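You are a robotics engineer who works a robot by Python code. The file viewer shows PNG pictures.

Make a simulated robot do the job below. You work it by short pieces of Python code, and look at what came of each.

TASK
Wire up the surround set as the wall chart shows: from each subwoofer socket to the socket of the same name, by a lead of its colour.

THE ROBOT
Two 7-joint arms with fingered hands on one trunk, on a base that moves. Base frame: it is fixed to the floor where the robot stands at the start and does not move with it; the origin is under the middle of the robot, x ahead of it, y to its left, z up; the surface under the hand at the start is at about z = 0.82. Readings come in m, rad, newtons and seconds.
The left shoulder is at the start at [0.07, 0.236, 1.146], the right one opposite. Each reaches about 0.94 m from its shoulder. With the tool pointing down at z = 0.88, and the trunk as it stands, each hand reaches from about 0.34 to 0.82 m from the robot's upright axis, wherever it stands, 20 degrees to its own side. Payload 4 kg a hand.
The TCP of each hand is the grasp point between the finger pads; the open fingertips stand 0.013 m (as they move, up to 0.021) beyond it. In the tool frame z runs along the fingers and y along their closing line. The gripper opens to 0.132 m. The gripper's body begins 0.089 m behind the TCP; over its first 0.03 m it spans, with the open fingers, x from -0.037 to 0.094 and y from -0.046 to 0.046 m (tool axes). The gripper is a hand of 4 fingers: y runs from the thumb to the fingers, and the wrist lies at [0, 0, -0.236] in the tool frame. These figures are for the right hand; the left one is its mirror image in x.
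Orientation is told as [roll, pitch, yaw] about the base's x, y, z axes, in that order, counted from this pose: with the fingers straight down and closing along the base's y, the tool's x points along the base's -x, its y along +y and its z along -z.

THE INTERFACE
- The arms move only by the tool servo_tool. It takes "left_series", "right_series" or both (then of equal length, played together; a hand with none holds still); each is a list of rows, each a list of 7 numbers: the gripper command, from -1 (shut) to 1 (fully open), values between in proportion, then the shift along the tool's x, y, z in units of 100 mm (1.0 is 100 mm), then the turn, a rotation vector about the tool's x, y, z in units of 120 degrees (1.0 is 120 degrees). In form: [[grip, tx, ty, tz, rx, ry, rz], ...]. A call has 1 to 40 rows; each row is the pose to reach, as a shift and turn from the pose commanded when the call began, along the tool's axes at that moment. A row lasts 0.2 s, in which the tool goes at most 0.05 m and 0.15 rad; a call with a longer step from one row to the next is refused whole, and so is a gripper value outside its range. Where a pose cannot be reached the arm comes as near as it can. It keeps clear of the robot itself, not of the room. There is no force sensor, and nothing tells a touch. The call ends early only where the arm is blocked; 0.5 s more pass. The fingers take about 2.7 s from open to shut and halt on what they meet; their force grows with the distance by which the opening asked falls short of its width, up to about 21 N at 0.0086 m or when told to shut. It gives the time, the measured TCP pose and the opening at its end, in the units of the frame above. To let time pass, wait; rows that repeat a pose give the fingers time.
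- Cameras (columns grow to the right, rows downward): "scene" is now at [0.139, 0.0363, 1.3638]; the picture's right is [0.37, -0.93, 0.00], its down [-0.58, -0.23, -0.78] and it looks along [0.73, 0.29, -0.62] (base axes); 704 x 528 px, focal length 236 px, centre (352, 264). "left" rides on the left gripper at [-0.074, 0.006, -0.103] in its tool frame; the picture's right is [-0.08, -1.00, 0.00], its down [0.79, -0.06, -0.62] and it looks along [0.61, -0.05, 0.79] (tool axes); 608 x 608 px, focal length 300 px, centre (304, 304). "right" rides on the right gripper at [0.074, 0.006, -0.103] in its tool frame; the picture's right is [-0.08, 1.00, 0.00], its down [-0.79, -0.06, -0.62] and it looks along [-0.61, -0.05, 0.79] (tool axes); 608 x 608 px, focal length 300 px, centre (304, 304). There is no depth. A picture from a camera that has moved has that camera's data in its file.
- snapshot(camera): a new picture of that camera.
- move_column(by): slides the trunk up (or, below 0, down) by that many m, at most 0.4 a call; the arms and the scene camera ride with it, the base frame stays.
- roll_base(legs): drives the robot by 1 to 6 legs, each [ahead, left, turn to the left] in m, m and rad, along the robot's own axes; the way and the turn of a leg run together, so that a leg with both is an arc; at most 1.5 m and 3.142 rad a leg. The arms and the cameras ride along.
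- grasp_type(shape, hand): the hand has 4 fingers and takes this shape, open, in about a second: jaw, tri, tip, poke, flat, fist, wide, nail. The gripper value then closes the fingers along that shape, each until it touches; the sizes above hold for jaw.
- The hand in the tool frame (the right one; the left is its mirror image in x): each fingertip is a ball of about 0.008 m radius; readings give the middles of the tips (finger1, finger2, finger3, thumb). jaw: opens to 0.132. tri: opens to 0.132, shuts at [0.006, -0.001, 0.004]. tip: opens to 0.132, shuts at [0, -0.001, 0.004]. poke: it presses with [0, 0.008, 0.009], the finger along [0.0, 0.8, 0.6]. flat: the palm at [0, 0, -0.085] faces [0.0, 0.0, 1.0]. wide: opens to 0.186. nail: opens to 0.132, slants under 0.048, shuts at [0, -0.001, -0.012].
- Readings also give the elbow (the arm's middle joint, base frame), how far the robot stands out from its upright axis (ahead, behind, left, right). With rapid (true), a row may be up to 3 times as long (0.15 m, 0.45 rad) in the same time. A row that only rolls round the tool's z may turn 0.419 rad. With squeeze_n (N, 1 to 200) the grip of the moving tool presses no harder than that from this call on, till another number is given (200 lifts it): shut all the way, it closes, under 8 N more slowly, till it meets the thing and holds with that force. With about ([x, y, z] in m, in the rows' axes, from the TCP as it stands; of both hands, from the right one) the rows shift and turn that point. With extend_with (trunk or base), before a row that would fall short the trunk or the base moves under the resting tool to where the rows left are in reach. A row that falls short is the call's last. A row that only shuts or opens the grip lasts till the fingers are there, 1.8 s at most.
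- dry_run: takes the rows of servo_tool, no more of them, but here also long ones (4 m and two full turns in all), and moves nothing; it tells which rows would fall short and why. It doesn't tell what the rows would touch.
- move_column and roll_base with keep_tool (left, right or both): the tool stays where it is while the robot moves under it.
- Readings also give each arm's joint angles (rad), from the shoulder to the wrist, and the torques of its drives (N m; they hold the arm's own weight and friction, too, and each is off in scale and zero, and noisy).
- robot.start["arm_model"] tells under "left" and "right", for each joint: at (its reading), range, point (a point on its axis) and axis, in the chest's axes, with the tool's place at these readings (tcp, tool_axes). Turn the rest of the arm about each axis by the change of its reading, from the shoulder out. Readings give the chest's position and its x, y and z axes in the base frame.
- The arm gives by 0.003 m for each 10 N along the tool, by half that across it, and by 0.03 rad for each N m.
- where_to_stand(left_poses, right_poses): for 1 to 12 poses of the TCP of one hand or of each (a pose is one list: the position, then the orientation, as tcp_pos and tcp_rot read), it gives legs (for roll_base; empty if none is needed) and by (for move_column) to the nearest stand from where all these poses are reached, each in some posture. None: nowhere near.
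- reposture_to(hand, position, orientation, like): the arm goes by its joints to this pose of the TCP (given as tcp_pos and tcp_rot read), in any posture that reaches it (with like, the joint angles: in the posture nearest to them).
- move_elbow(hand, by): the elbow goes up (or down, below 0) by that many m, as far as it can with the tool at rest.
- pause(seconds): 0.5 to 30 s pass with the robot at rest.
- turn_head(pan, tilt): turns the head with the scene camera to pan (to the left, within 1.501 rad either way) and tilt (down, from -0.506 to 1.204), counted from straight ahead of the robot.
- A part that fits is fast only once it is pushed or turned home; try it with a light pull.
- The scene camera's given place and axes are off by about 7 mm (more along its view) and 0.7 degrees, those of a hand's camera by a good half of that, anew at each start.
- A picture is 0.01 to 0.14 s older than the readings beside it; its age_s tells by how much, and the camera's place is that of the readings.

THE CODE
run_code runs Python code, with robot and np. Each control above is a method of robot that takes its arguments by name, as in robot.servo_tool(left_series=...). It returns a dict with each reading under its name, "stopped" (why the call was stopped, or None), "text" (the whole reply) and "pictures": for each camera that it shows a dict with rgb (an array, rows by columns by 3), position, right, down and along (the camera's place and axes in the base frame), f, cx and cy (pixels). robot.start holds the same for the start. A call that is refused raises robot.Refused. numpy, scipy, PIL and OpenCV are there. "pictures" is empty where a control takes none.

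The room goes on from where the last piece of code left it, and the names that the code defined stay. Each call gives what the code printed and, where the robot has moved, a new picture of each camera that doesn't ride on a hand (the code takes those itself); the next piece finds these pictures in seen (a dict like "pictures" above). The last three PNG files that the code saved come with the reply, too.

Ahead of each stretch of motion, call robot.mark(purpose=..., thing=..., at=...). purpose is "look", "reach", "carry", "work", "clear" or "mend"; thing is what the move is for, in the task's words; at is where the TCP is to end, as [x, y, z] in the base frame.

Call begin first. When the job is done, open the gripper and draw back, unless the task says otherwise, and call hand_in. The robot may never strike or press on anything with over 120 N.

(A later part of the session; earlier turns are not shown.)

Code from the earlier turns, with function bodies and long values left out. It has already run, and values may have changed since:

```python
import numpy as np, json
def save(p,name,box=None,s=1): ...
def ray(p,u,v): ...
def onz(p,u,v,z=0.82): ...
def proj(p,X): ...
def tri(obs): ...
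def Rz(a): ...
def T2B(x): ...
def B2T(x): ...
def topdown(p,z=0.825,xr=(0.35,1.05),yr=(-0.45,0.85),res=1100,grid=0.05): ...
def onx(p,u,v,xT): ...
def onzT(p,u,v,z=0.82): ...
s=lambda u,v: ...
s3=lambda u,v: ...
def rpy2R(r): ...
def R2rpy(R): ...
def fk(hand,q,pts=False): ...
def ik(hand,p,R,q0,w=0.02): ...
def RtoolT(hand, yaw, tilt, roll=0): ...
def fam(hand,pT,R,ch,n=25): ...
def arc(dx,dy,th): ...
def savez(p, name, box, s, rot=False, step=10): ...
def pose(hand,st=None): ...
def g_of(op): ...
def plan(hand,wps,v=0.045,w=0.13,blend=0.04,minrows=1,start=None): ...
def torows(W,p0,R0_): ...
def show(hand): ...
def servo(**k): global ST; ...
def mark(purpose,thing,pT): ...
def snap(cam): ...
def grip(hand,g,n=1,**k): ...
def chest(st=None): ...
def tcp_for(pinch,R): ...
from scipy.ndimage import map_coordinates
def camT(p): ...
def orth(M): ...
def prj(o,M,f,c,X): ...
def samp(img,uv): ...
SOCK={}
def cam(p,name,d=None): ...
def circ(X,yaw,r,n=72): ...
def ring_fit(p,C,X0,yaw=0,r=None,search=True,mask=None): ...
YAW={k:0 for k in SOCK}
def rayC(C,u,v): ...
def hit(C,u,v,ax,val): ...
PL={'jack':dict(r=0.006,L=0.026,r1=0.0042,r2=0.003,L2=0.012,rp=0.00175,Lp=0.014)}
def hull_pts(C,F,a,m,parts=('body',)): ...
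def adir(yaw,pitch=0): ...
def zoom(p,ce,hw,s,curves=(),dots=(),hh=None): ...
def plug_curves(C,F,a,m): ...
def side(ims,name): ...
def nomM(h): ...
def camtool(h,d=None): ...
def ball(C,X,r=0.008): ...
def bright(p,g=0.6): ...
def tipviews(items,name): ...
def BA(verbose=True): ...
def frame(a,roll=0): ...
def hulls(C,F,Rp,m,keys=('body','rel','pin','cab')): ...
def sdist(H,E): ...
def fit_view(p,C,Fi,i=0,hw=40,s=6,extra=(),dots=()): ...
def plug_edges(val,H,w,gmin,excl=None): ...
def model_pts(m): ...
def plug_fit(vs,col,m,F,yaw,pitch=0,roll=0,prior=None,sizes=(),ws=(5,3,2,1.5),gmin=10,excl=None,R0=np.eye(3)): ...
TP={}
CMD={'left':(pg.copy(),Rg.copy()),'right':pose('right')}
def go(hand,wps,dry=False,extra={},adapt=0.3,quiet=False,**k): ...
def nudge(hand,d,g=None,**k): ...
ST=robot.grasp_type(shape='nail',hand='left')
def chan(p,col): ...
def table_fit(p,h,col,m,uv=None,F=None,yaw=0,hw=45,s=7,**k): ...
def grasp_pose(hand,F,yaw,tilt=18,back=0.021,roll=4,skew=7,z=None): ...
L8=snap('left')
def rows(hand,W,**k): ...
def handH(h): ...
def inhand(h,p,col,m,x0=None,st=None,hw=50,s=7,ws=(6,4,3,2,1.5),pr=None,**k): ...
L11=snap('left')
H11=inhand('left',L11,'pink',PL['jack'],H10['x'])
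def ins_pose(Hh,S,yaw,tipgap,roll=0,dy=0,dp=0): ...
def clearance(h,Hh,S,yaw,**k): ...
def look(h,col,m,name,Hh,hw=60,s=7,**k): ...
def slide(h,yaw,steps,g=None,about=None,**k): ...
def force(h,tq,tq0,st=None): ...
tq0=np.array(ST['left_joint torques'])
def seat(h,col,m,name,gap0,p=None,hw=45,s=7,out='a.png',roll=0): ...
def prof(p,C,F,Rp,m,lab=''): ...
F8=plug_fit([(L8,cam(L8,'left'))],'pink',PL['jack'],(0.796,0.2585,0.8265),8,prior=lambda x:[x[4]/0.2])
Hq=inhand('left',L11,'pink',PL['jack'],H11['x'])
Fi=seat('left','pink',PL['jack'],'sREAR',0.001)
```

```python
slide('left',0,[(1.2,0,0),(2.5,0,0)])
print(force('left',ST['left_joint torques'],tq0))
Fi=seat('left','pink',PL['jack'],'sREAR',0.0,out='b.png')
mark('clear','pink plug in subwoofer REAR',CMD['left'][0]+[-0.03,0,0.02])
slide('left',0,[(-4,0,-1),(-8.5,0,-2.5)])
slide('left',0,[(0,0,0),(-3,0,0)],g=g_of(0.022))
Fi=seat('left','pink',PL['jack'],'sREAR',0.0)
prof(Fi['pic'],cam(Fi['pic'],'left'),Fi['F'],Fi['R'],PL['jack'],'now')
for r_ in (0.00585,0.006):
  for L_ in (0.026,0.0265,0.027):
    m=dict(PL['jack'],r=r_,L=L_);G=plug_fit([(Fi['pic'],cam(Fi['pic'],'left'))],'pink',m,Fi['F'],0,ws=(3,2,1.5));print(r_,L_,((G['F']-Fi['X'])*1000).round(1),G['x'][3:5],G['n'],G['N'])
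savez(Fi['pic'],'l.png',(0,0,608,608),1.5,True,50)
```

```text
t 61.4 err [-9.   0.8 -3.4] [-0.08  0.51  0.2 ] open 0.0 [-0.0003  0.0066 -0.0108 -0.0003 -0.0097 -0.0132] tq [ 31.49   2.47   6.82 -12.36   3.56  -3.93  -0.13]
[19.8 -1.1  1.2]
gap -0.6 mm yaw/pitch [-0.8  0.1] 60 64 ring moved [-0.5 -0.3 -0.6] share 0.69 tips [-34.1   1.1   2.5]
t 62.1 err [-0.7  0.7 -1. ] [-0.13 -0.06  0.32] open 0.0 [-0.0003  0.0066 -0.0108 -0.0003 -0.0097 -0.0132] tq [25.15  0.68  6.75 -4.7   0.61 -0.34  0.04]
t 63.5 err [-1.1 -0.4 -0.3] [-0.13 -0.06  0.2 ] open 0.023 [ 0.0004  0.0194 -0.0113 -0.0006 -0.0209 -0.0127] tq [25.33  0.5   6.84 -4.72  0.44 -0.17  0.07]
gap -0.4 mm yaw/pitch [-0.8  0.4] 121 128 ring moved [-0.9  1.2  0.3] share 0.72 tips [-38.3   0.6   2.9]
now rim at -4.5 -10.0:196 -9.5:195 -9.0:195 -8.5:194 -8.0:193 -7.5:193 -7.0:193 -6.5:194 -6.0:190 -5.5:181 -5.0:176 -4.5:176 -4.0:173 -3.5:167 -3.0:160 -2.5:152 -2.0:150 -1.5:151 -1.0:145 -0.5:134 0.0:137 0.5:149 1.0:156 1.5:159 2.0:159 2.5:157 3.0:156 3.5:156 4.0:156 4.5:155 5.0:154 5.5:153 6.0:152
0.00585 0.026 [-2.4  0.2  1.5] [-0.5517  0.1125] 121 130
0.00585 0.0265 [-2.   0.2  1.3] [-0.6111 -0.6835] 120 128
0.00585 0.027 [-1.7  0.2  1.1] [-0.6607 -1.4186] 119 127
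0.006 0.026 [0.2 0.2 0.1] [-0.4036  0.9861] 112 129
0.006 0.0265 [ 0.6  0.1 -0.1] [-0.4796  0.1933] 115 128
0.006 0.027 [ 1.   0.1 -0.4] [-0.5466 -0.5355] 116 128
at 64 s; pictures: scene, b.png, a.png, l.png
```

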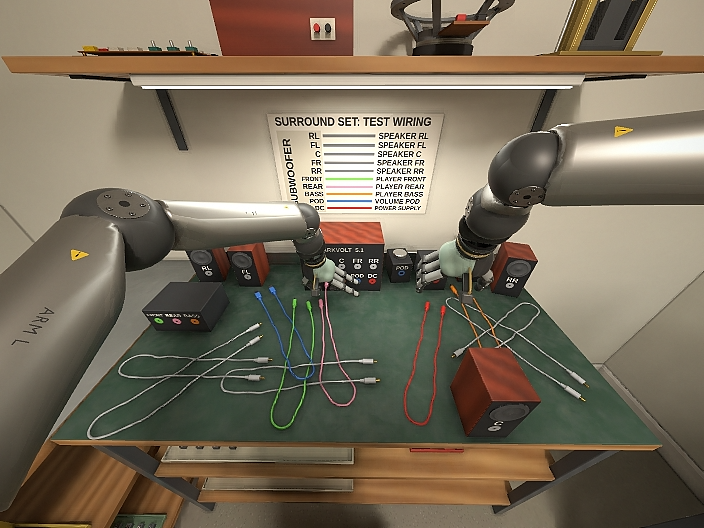

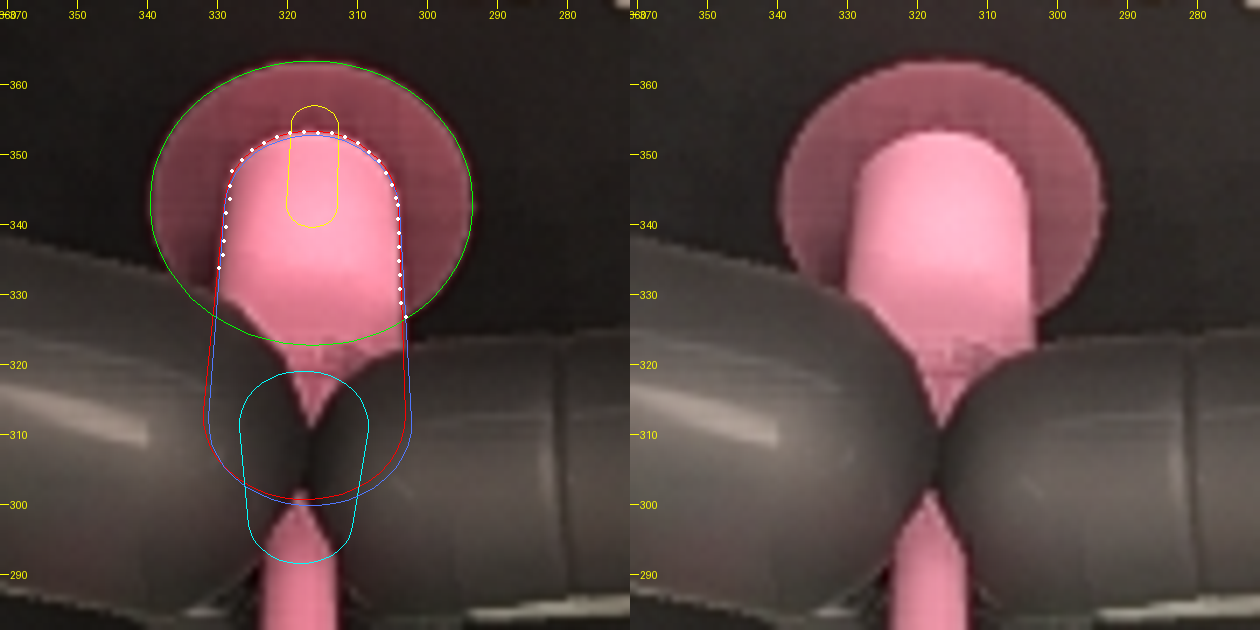

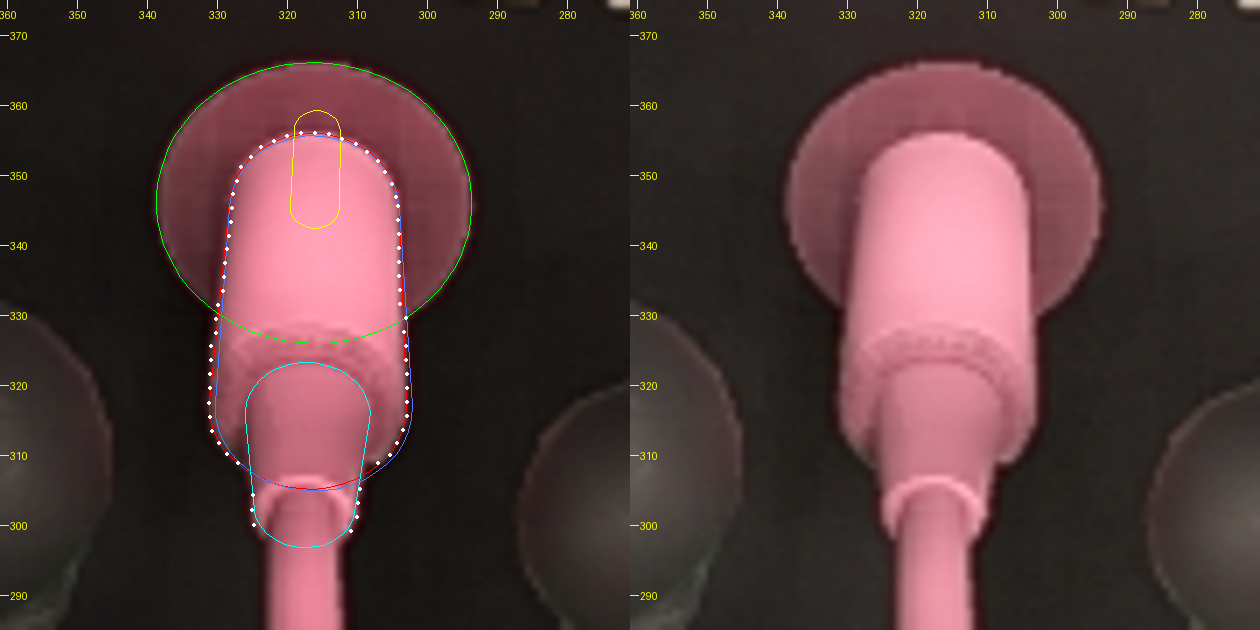

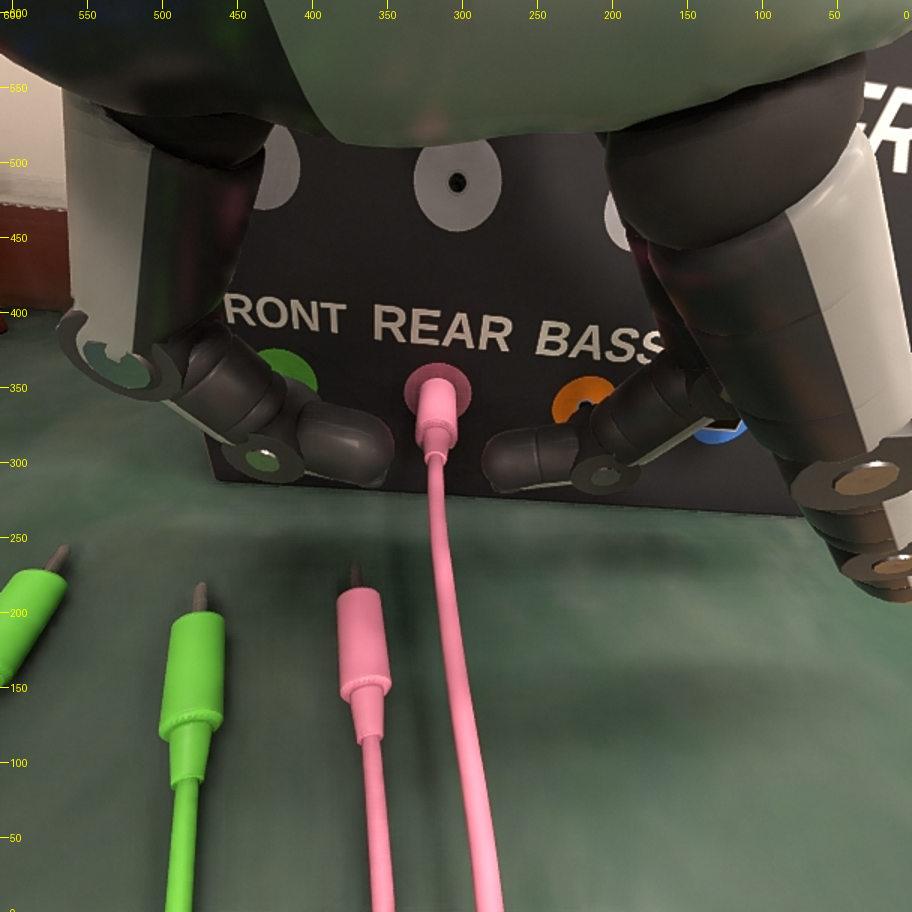

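```python
ZT=0.820;p=Fi['pic'];C=cam(p,'left');ims=[]
for nm,col,uv,yaw in [('pa','pink',(369,207),3),('ga','green',(476,192),19.5)]:
    TP[nm]=table_fit(p,'left',col,PL['jack'],uv=uv,yaw=yaw,hw=60,s=5);ims.append(TP[nm]['im'])
side(ims,'a.png')
Ct=camtool('left')
for n,(u,v),x in [('tDIP',(437,302),-0.0105),('fDIP',(206,290.5),-0.0095),('tPIP',(529,363),-0.012),('fPIP',(139,345),-0.011)]: print(n,hit(Ct,u,v,0,x))
Lp=[hit(C,358,198,2,0.826)]
```

```text
pink [798.2 323.2 826.   12.1  -0.   -0. ] 215 224
green [788.6 362.4 825.8  19.4  -0.   -0. ] 212 258
tDIP [-0.0105 -0.0418 -0.0197]
fDIP [-0.0095  0.0386 -0.0195]
tPIP [-0.012  -0.0574 -0.0478]
fPIP [-0.011   0.0488 -0.0474]
at 64 s; pictures: a.png
```

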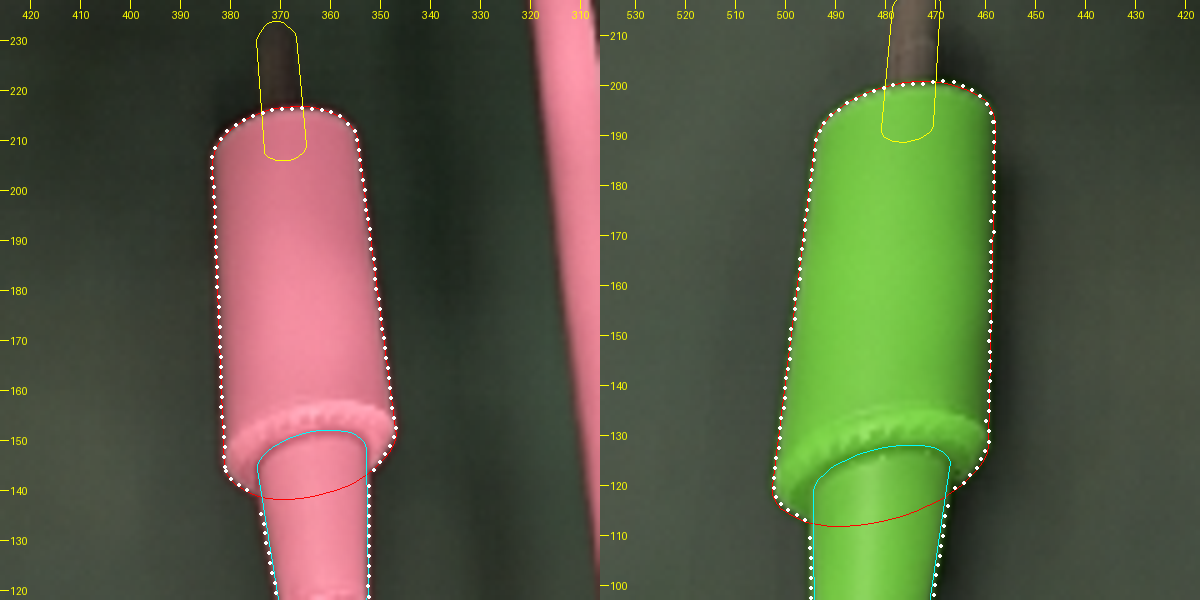

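```python
def grasp_pose(hand,F,yaw,tilt=18,back=0.021,roll=4,skew=8,z=0.829):
    s=1 if hand=='right' else -1
    R=RtoolT(hand,yaw+s*skew,tilt,s*roll);P=np.array(F,float)-adir(yaw)*back;P[2]=z
    return tcp_for(P,R),R
pg,Rg=grasp_pose('left',(0.7998,0.4061,0),8.9)
mark('reach','green lead, first plug',pg)
p,R=CMD['left']
go('left',[(p+[-0.015,0.003,0.024],R,g_of(0.022)),(pg+[0,-0.003,0.05],Rg),(pg+[0,0,0.016],Rg)],v=0.025,blend=0.02)
Lx=snap('left');Fi=table_fit(Lx,'left','green',PL['jack'],F=(0.7998,0.4061,0.826),yaw=8.9,hw=110,s=4);Fi['im'].save('a.png')
savez(Lx,'l.png',(0,0,608,608),1.5,True,50)
```

```text
left t 65.6 p [0.7834 0.4016 0.8361] open 0.023 q [ 1.91  0.46 -2.21  1.45 -0.88  0.12  1.07] elb [0.47 0.59 1.24] stopped None
  err [1.1 1.5 1.7] [-0.68 -0.07  0.35] tq [20.7  -2.93  6.77 -1.79  0.1   0.24 -0.19]
green [799.5 405.4 825.7   8.6   0.    0. ] 137 154
at 66 s; pictures: scene, a.png, l.png
```

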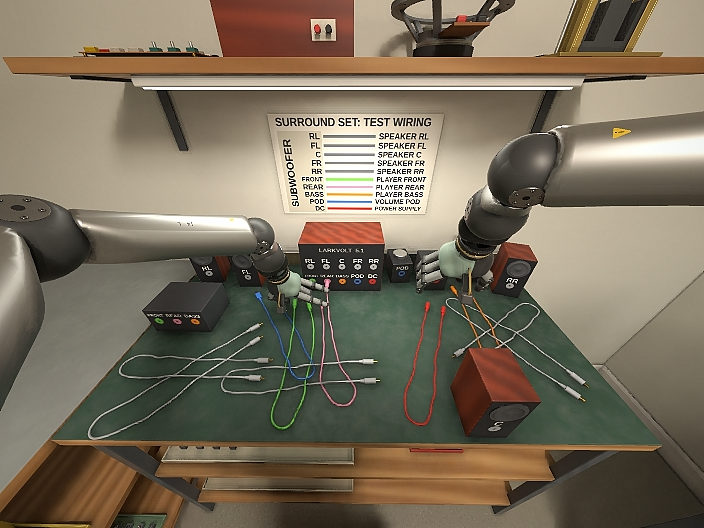

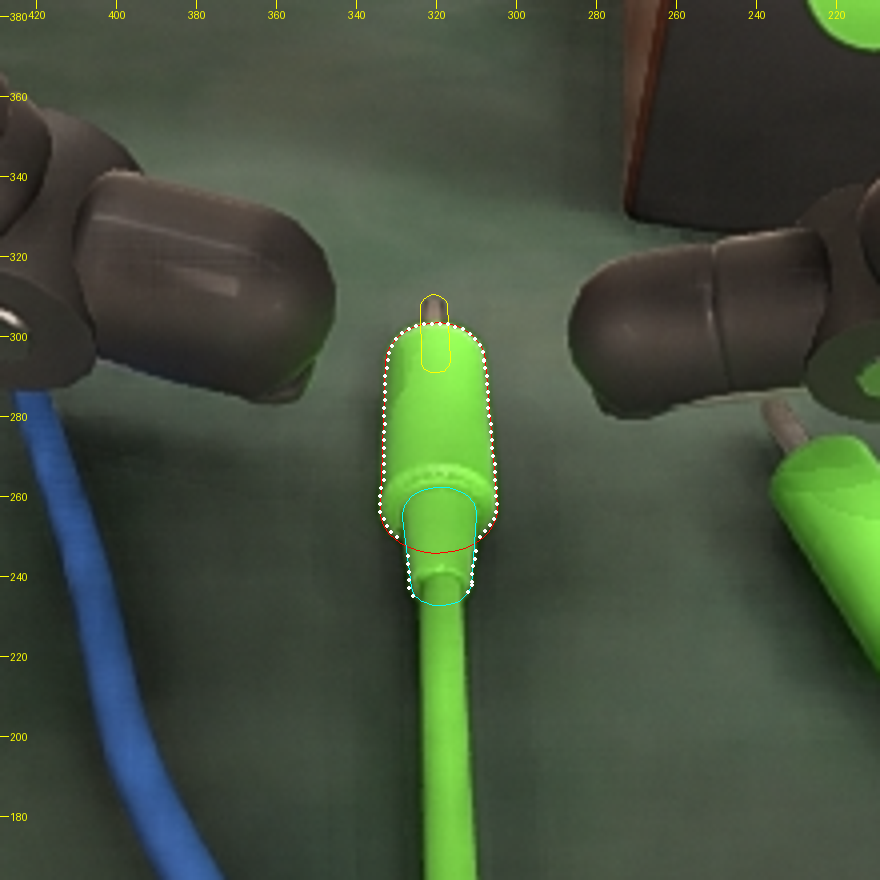

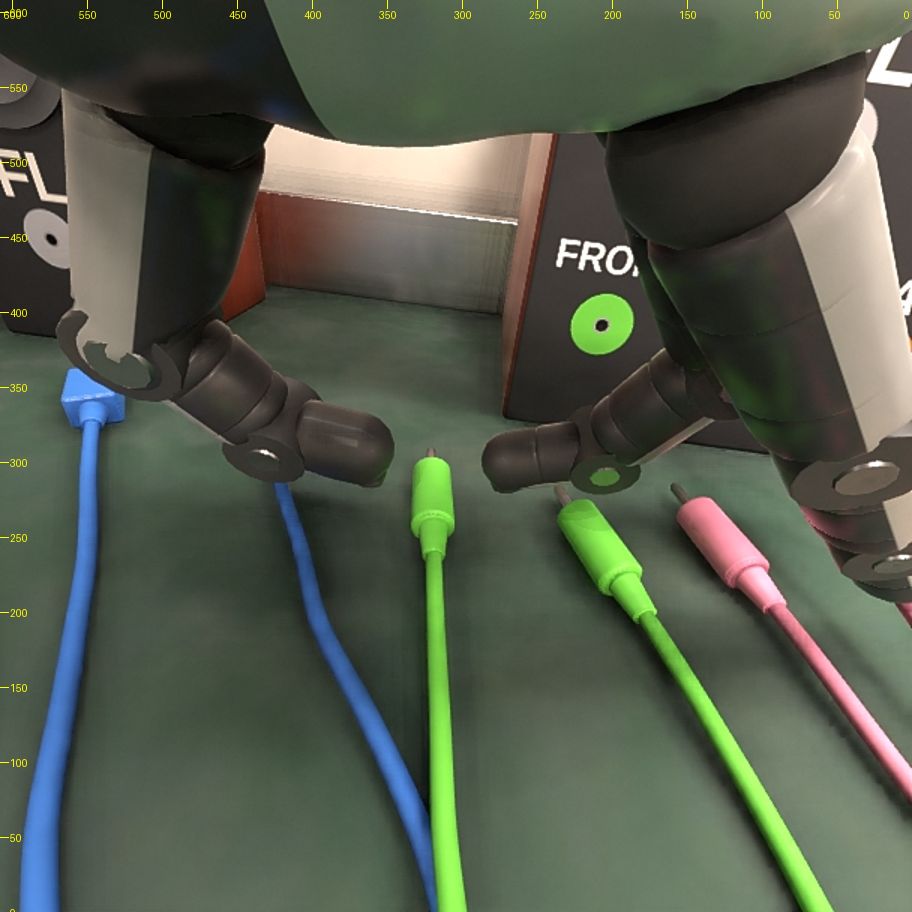

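```python
pt,Rt=pose('left');print(pt+np.array(ST['left_fingertips'])@Rt.T,np.array(ST['left_fingertips']))
print(force('left',ST['left_joint torques'],np.array([23.0,0.5,7.0,-4.1,0.4,-0.2,0.05])))
Ps=snap('scene');savez(Ps,'a.png',(260,250,370,340),10)
Rx=snap('right');savez(Rx,'b.png',(400,100,608,400),4,True)
```

```text
[[0.7603 0.2999 0.8477]
 [0.7807 0.3831 0.8485]
 [0.803  0.2987 0.8656]
 [0.7784 0.4233 0.8462]] [[-0.023   0.1018 -0.011 ]
 [ 0.0004  0.0194 -0.0113]
 [ 0.023   0.1054 -0.0146]
 [-0.0006 -0.0209 -0.0127]]
[-1.6 -1.  -3. ]
at 66 s; pictures: a.png, b.png
```

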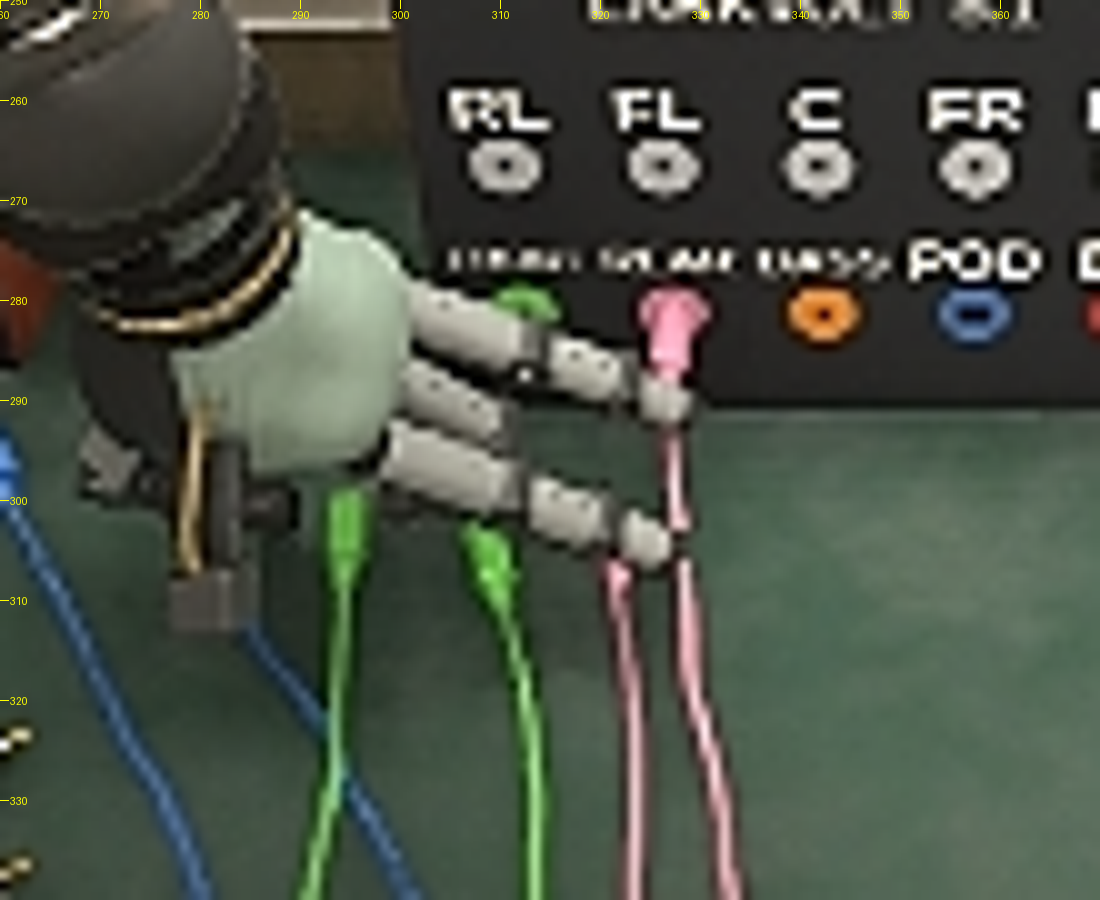

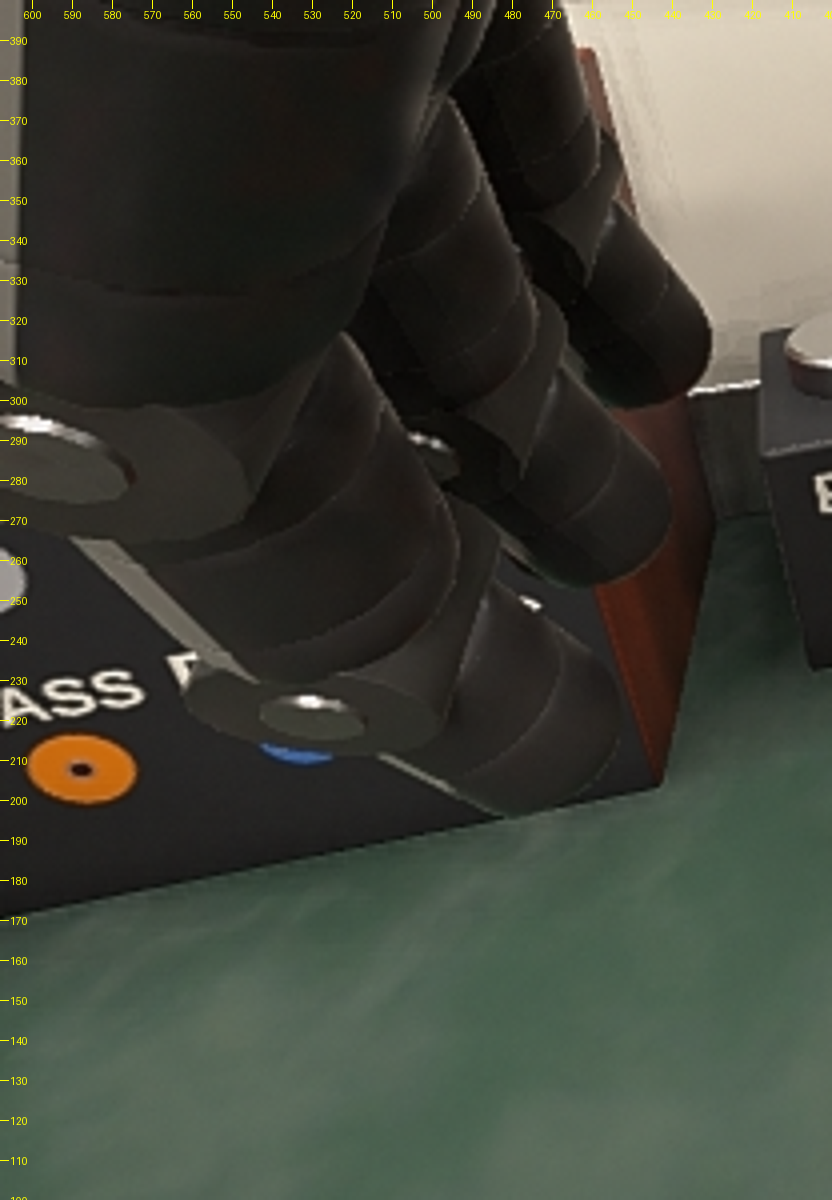

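```python
CMD['left']=(CMD['left'][0]-0.3/0.7*(pose('left')[0]-CMD['left'][0]),Rg)
pg,Rg=grasp_pose('left',Fi['F'],Fi['x'][3],skew=18,back=0.0195,roll=4.5)
go('left',[(pg+[0,0,0.021],Rg),(pg,Rg)],v=0.008,w=0.07,blend=0.004,adapt=0)
pt,Rt=pose('left');print(pt+np.array(ST['left_fingertips'])@Rt.T,np.array(ST['left_fingertips']))
Lx=snap('left');Fi=table_fit(Lx,'left','green',PL['jack'],F=Fi['F'],yaw=8.9,hw=110,s=4);Fi['im'].save('a.png')
Ps=snap('scene');savez(Ps,'b.png',(260,250,370,340),8)
```

```text
left t 67.7 p [0.7826 0.399  0.8199] open 0.023 q [ 1.86  0.49 -2.19  1.43 -0.84  0.15  0.84] elb [0.47 0.59 1.22] stopped None
  err [-0.3 -0.2  1.5] [-0.26 -0.13 -0.12] tq [21.55 -1.94  6.98 -2.92  0.25 -0.06 -0.03]
[[0.7409 0.3034 0.8316]
 [0.7764 0.3813 0.8323]
 [0.7846 0.2979 0.8456]
 [0.7817 0.4212 0.83  ]] [[-0.023   0.1018 -0.011 ]
 [ 0.0004  0.0194 -0.0113]
 [ 0.0233  0.1011 -0.0107]
 [-0.0006 -0.0209 -0.0127]]
green [799.9 406.2 826.3   8.6   0.    0. ] 122 157
at 68 s; pictures: scene, a.png, b.png
```

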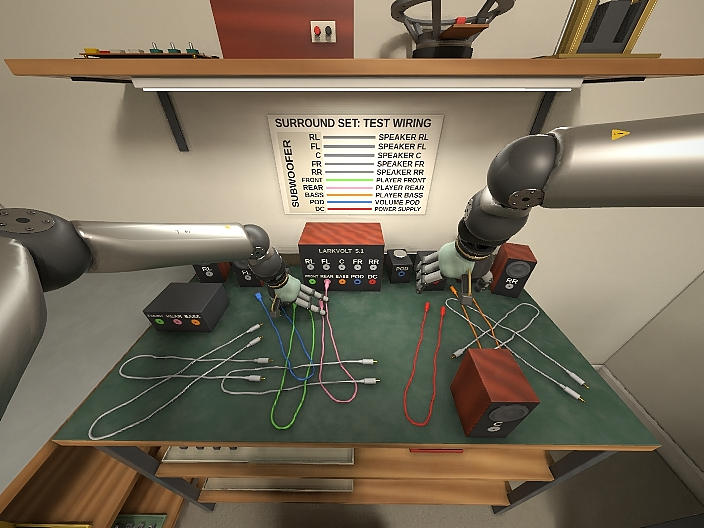

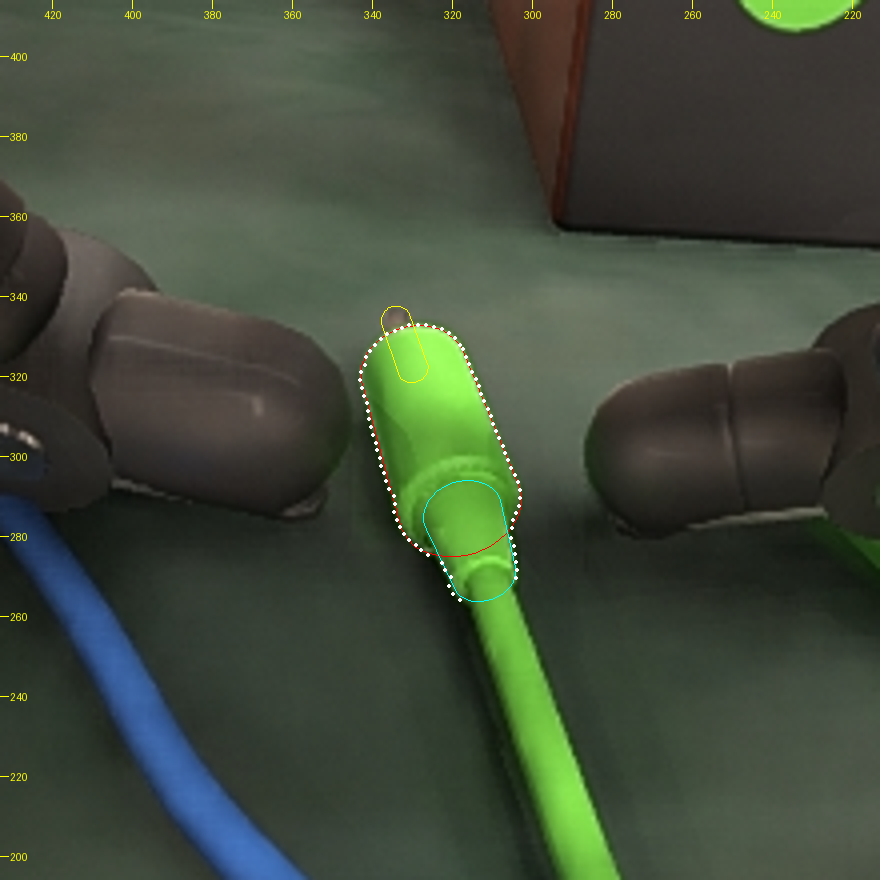

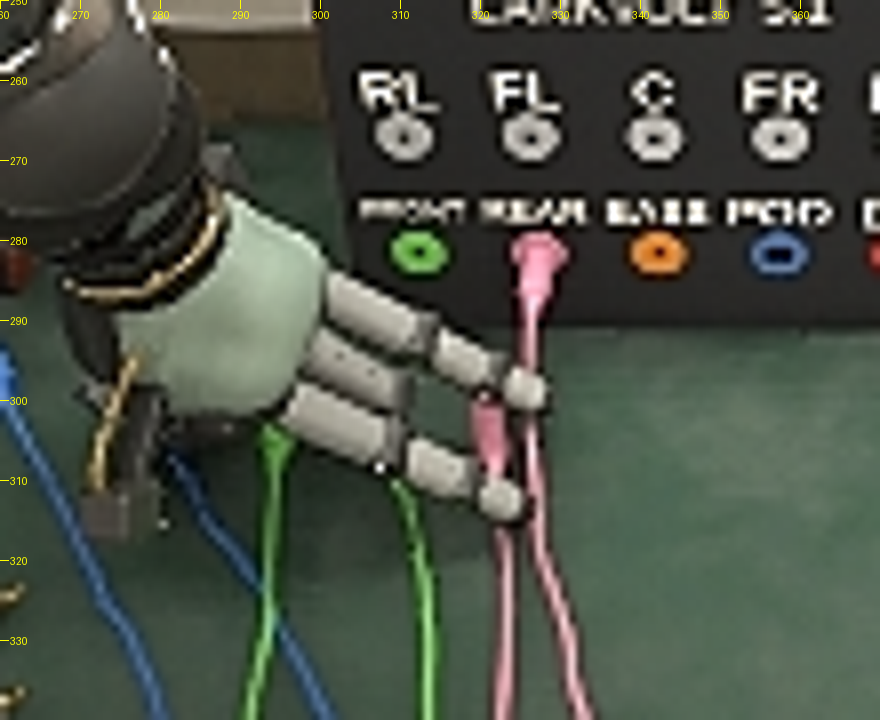

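```python
def pick(h,col,m,Fi,what,to,sq=5,up=0.001,lift=(0.007,0.015,0.024)):
    p,R=CMD[h];p=p+[0,0,up]
    rows(h,[(CMD[h][0],R,-1),(p,R,-1)],squeeze_n=sq)
    pc=snap(h);C=cam(pc,h);o,M,f,c=camtool(h);Rw=C[1].T@M;pw=C[0]-Rw@o;H=handH(h)
    Fh=H.T@Rw.T@(Fi['F']-pw);Rh=H.T@Rw.T@Fi['R'];a=Rh[:,0];yw=np.degrees(np.arctan2(a[1],a[0]));pt_=np.degrees(np.arcsin(a[2]))
    rl=np.degrees(np.arctan2((frame(a).T@Rh)[2,1],(frame(a).T@Rh)[1,1])) if 'w' in m else 0
    mid=np.array(ST[h+'_fingertips'])[[1,3]].mean(0)@H;best=None
    for k in (0.3,0.65,1.0):
        yy=yw*k;F0=Fh.copy();b=(Fh-mid)@a;F0[1]=mid[1]+b*adir(yy,pt_)[1]
        Hn=inhand(h,pc,col,m,np.r_[F0*1000,yy,pt_,rl])
        if best is None or Hn['n']>best['n']: best=Hn
    H0=best;print('  on table: z %.4f pitch %.1f'%((pw+Rw@H0['Ft'])[2],np.degrees(np.arcsin((Rw@H0['Rt'])[2,0]))))
    mark('carry',what,to)
    rows(h,[(p+[0,0,z],R,-1) for z in lift])
    H1=inhand(h,snap(h),col,m,H0['x']);side([H0['im'],H1['im']],'a.png');H1['H0']=H0;return H1
Hh=pick('left','green',PL['jack'],Fi,'green lead to player FRONT',(0.655,0.748,0.856))
```

```text
t 69.3 err [ 0.4 -0.5  1.7] [-0.62  0.04 -0.24] open 0.0065 [ 0.0002  0.0093 -0.0106 -0.0002 -0.0153 -0.0118] tq [21.7  -0.62  6.28 -3.23  0.01 -0.39 -0.08]
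inhand [ 18.1   4.5   1.5   6.4 -16.6  -0. ] back 20.2 tips off [0.5 4.1] 68 82 sd [0.66 0.11 0.63 0.14 0.79]
inhand [ 18.2   4.5   1.4   6.4 -16.5  -0. ] back 20.3 tips off [0.5 4.2] 70 82 sd [0.62 0.1  0.59 0.13 0.76]
inhand [ 18.1   4.5   1.5   6.4 -16.8  -0. ] back 20.2 tips off [0.5 4. ] 71 81 sd [0.66 0.1  0.62 0.14 0.83]
  on table: z 0.8276 pitch 0.7
t 70.6 err [-1.5 -0.2  0.4] [-0.1  -0.15 -0.29] open 0.0054 [ 0.0002  0.0093 -0.0106 -0.0002 -0.0153 -0.0118] tq [24.13 -1.6   8.27 -4.31  0.66 -0.36  0.12]
inhand [ 20.8   4.5   0.    4.9 -13.2  -0. ] back 22.8 tips off [0.2 6.1] 85 91 sd [0.67 0.1  0.61 0.13 0.99]
at 71 s; pictures: scene, a.png
```

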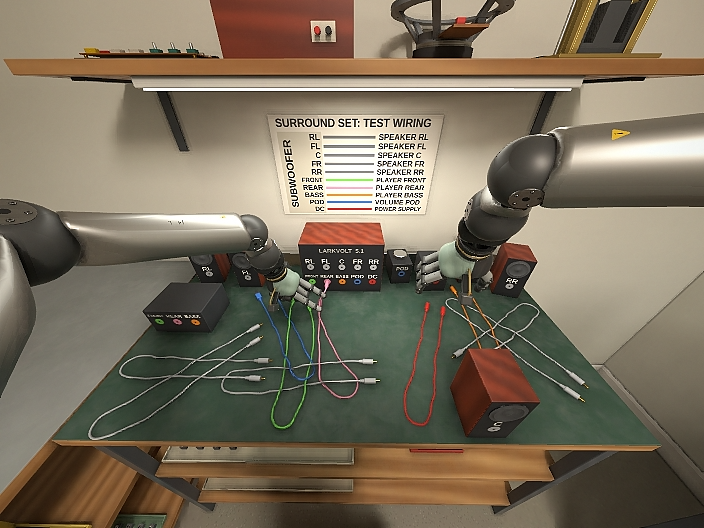

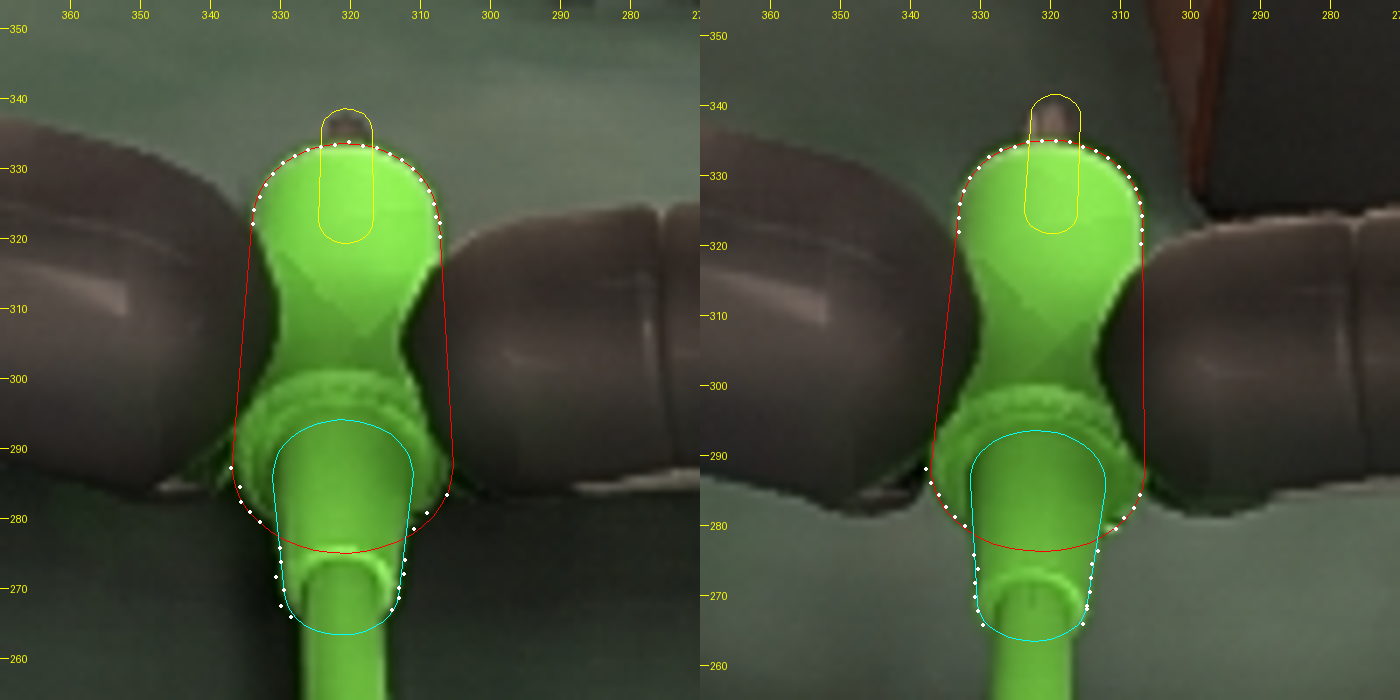

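```python
Ps=snap('scene');savez(Ps,'b.png',(260,250,380,410),6)
Lx=snap('left');savez(Lx,'l.png',(0,0,608,608),1.5,True,50)
print(np.array(ST['left_fingertips']))
```

```text
[[-0.0227  0.0876 -0.0006]
 [ 0.0002  0.0093 -0.0106]
 [ 0.0236  0.0902 -0.0019]
 [-0.0002 -0.0153 -0.0118]]
at 71 s; pictures: b.png, l.png
```

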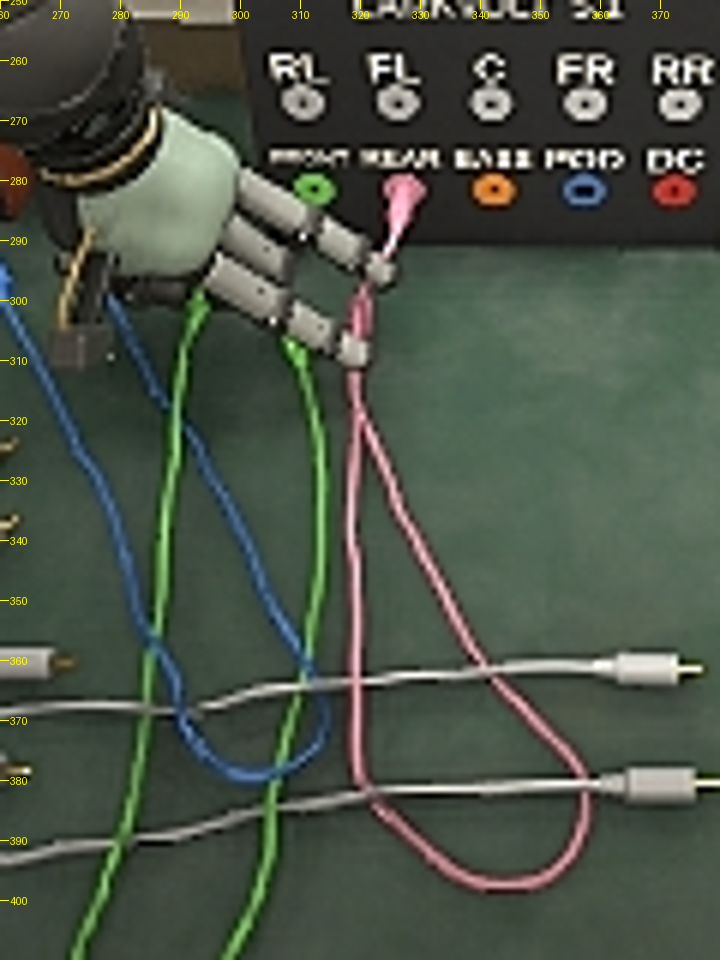

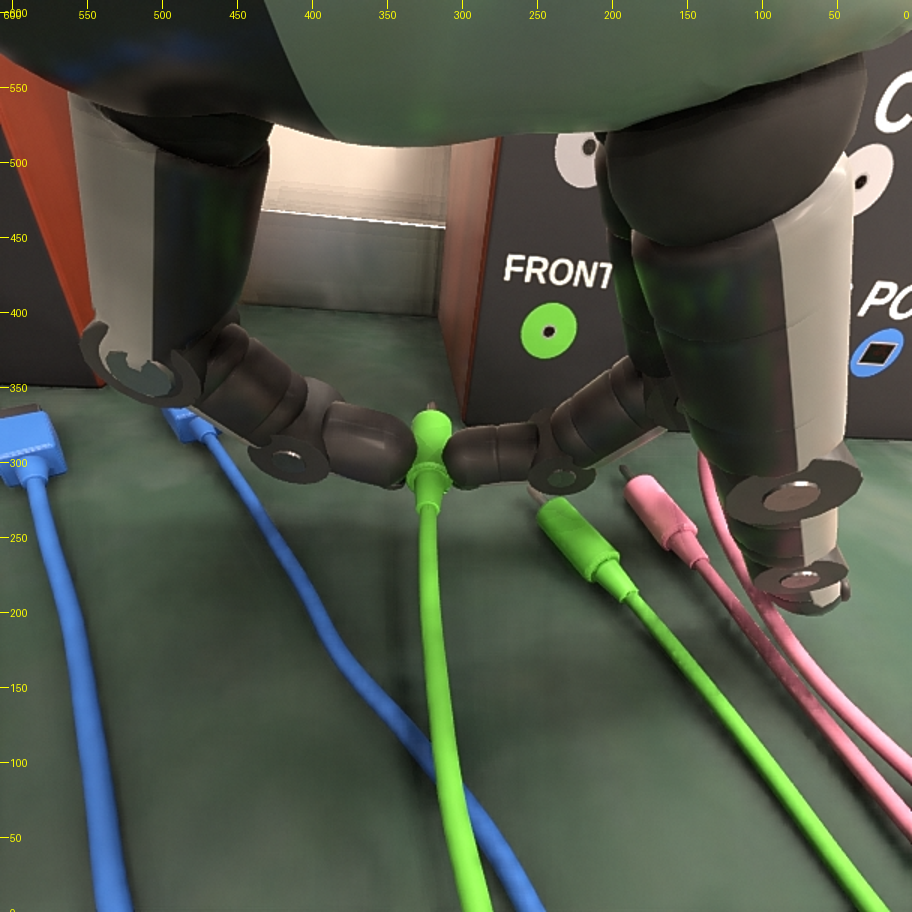

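```python
def inhand(h,p,col,m,x0=None,st=None,hw=50,s=7,ws=(6,4,3,2,1.5),pr=None,b0=None,sb=0.7,quiet=False,**k):
    st=st or ST;H=handH(h);o,M,f,c=camtool(h);C=(H.T@o,M@H,f,c);tips=np.array(st[h+'_fingertips'])[[1,3]]@H
    ce=prj(*C,tips);rad=np.array([0.0086,0.0094])*f/((tips-C[0])@C[1][2])
    excl=lambda Q:(np.linalg.norm(Q[:,None]-ce[None],axis=2)<rad+1).any(1)
    mid=tips.mean(0);ref=np.array([0,0,11.3])
    def prior(x):
        a=adir(x[3],x[4]);d=mid*1000-x[:3];b=-d@a;perp=d+a*b
        return [(b-21)/8.0,np.linalg.norm(perp)/8.0]+(pr(x) if pr else [])+([] if b0 is None else [0.4*((x[:3]-ref)@a-b0)/sb])
    Fi=plug_fit([(p,C)],col,m,x0[:3]/1000,x0[3],x0[4],x0[5],prior=prior,excl=excl,ws=ws,**k)
    a=Fi['R'][:,0];d=mid-Fi['F'];b=-d@a;Fi['b']=(Fi['x'][:3]-ref)@a
    if not quiet: print('inhand',Fi['x'].round(1),'b %.1f'%Fi['b'],'tips off',(Fi['R'].T@(d+a*b)*1000).round(1)[1:],Fi['n'],Fi['N'],'sd',Fi['sd'][:5].round(2))
    Fi['im']=fit_view(p,C,Fi,0,hw,s);Fi['Ft']=H@Fi['F'];Fi['Rt']=H@Fi['R'];return Fi
Hh=inhand('left',Lx,'green',PL['jack'],Hh['x'],b0=21.8)
YAW.update(pFRONT=-0.5,pREAR=-0.5,pBASS=-0.5)
p1,R1_=ins_pose(Hh,SOCK['pFRONT'],-0.5,0.012,roll=-6)
print(clearance('left',Hh,SOCK['pFRONT'],0,roll=-6))
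p,R=CMD['left']
wp=[(p+[-0.02,0.01,0.09],R),((0.62,0.56,0.95),R1_),(p1+[-0.03,0,0.03],R1_),(p1,R1_)]
go('left',wp,v=0.035,blend=0.05,dry=True)
go('left',wp,v=0.035,blend=0.05)
p=snap('left');C=cam(p,'left')
for n in ('pFRONT','pREAR','pBASS'):
    G=ring_fit(p,C,SOCK[n],YAW[n],search=12);print(n,None if G is None else (G['X'],G['share']))
savez(p,'l.png',(0,0,608,608),1.5,True,50)
```

```text
inhand [ 20.2   4.5   0.6   4.9 -13.5   0. ] b 22.4 tips off [0.3 5.6] 81 90 sd [0.47 0.08 0.44 0.12 0.72]
(array([ 0.0411,  0.0148, -0.0032,  0.0134]), array([0.0343, 0.0429, 0.0469, 0.0419]))
17 rows: every row is in reach
left t 74.5 p [0.6309 0.7457 0.8607] open 0.0046 q [ 2.11  1.3  -2.2   1.54 -1.21  0.19  0.16] elb [0.27 0.79 1.19] stopped None
  err [-1.   0.4  0.9] [ 0.19  0.16 -0.22] tq [14.35 -9.49  9.6  -2.03  0.61  0.01 -0.01]
pFRONT (array([0.6773, 0.7476, 0.8653]), np.float64(0.8194444444444444))
pREAR (array([0.6762, 0.6975, 0.8655]), np.float64(0.4027777777777778))
pBASS (array([0.6755, 0.6509, 0.8645]), np.float64(0.16666666666666666))
at 75 s; pictures: scene, l.png
```

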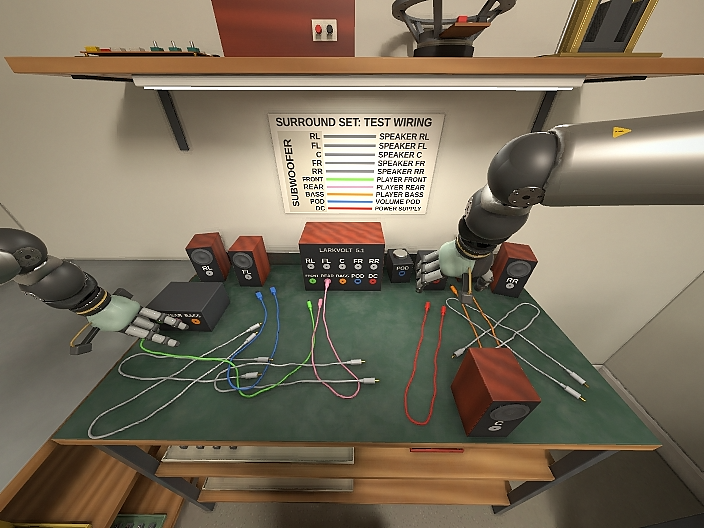

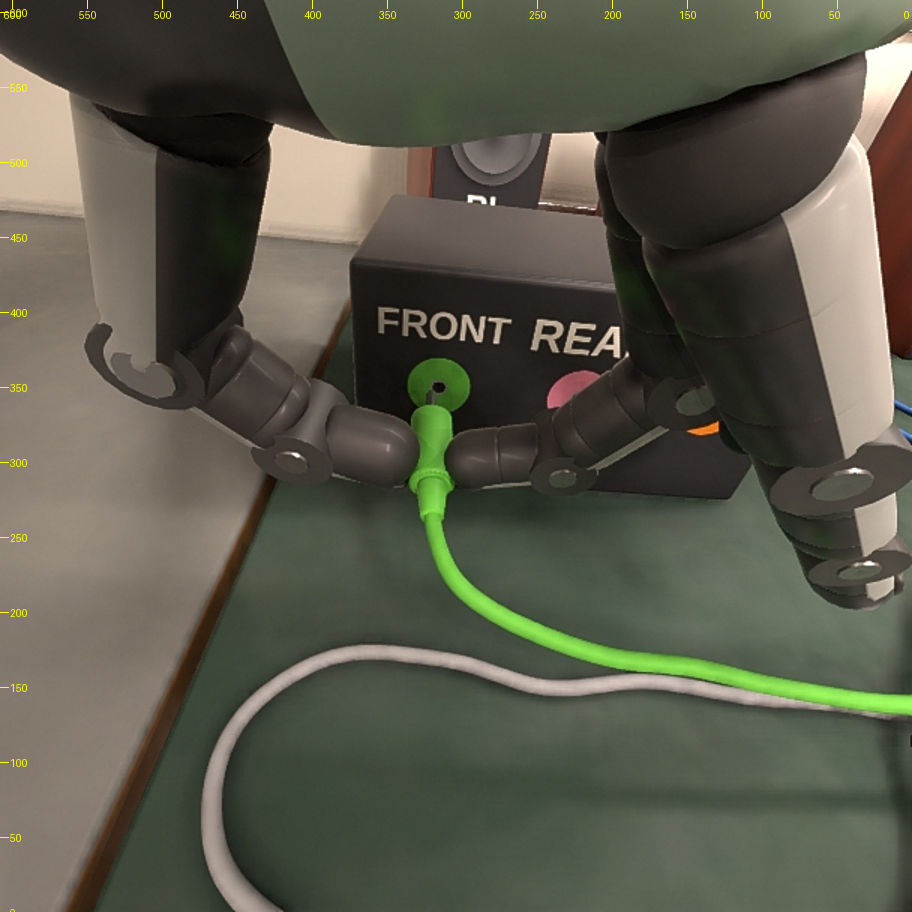

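```python
print(hit(C,608-731/1.5,608-498/1.5,2,ZT),hit(C,608-600/1.5,608-490/1.5,2,ZT))
print(hit(C,608-351/1.5,608-258/1.5,2,0.9075),hit(C,608-605/1.5,608-281/1.5,2,0.9075),hit(C,608-351/1.5,608-258/1.5,0,0.6775))
SOCK['pFRONT']=np.array([0.6772,0.7477,0.865]);SOCK['pREAR']=np.array([0.6764,0.6977,0.865]);SOCK['pBASS']=np.array([0.6756,0.6477,0.865]);YAW.update(pFRONT=-0.9,pREAR=-0.9,pBASS=-0.9)
Hq=look('left','green',PL['jack'],'pFRONT',dict(x=Hh['x']+[0,0,2,0,6,0]))
Hh=look('left','green',PL['jack'],'pFRONT',Hq,b0=22)
Ps=snap('scene');savez(Ps,'b.png',(80,270,400,450),4)
```

```text
[0.6788 0.6151 0.82  ] [0.679  0.6746 0.82  ]
[0.6713 0.7753 0.9075] [0.673  0.7017 0.9075] [0.6775 0.7763 0.9058]
inhand [17.8  3.9  5.5  6.4 -9.1 -0. ] b 18.8 tips off [0.5 2.6] 65 94 sd [0.65 0.09 0.57 0.15 1.15]
ring [0.6769 0.7473 0.8653] share 0.79 | tip->hole by size [15.3 -2.4 -6.4] by plane [15.6 -2.4 -6.5] plug yaw/pitch [2.1 4.1]
inhand [19.8  4.1  3.8  6.1 -6.3 -0. ] b 20.8 tips off [0.4 5.1] 62 91 sd [0.51 0.08 0.44 0.16 1.03]
ring [0.6769 0.7473 0.8653] share 0.79 | tip->hole by size [13.  -2.4 -5.7] by plane [13.3 -2.4 -5.9] plug yaw/pitch [2.1 7. ]
at 75 s; pictures: a.png, b.png
```

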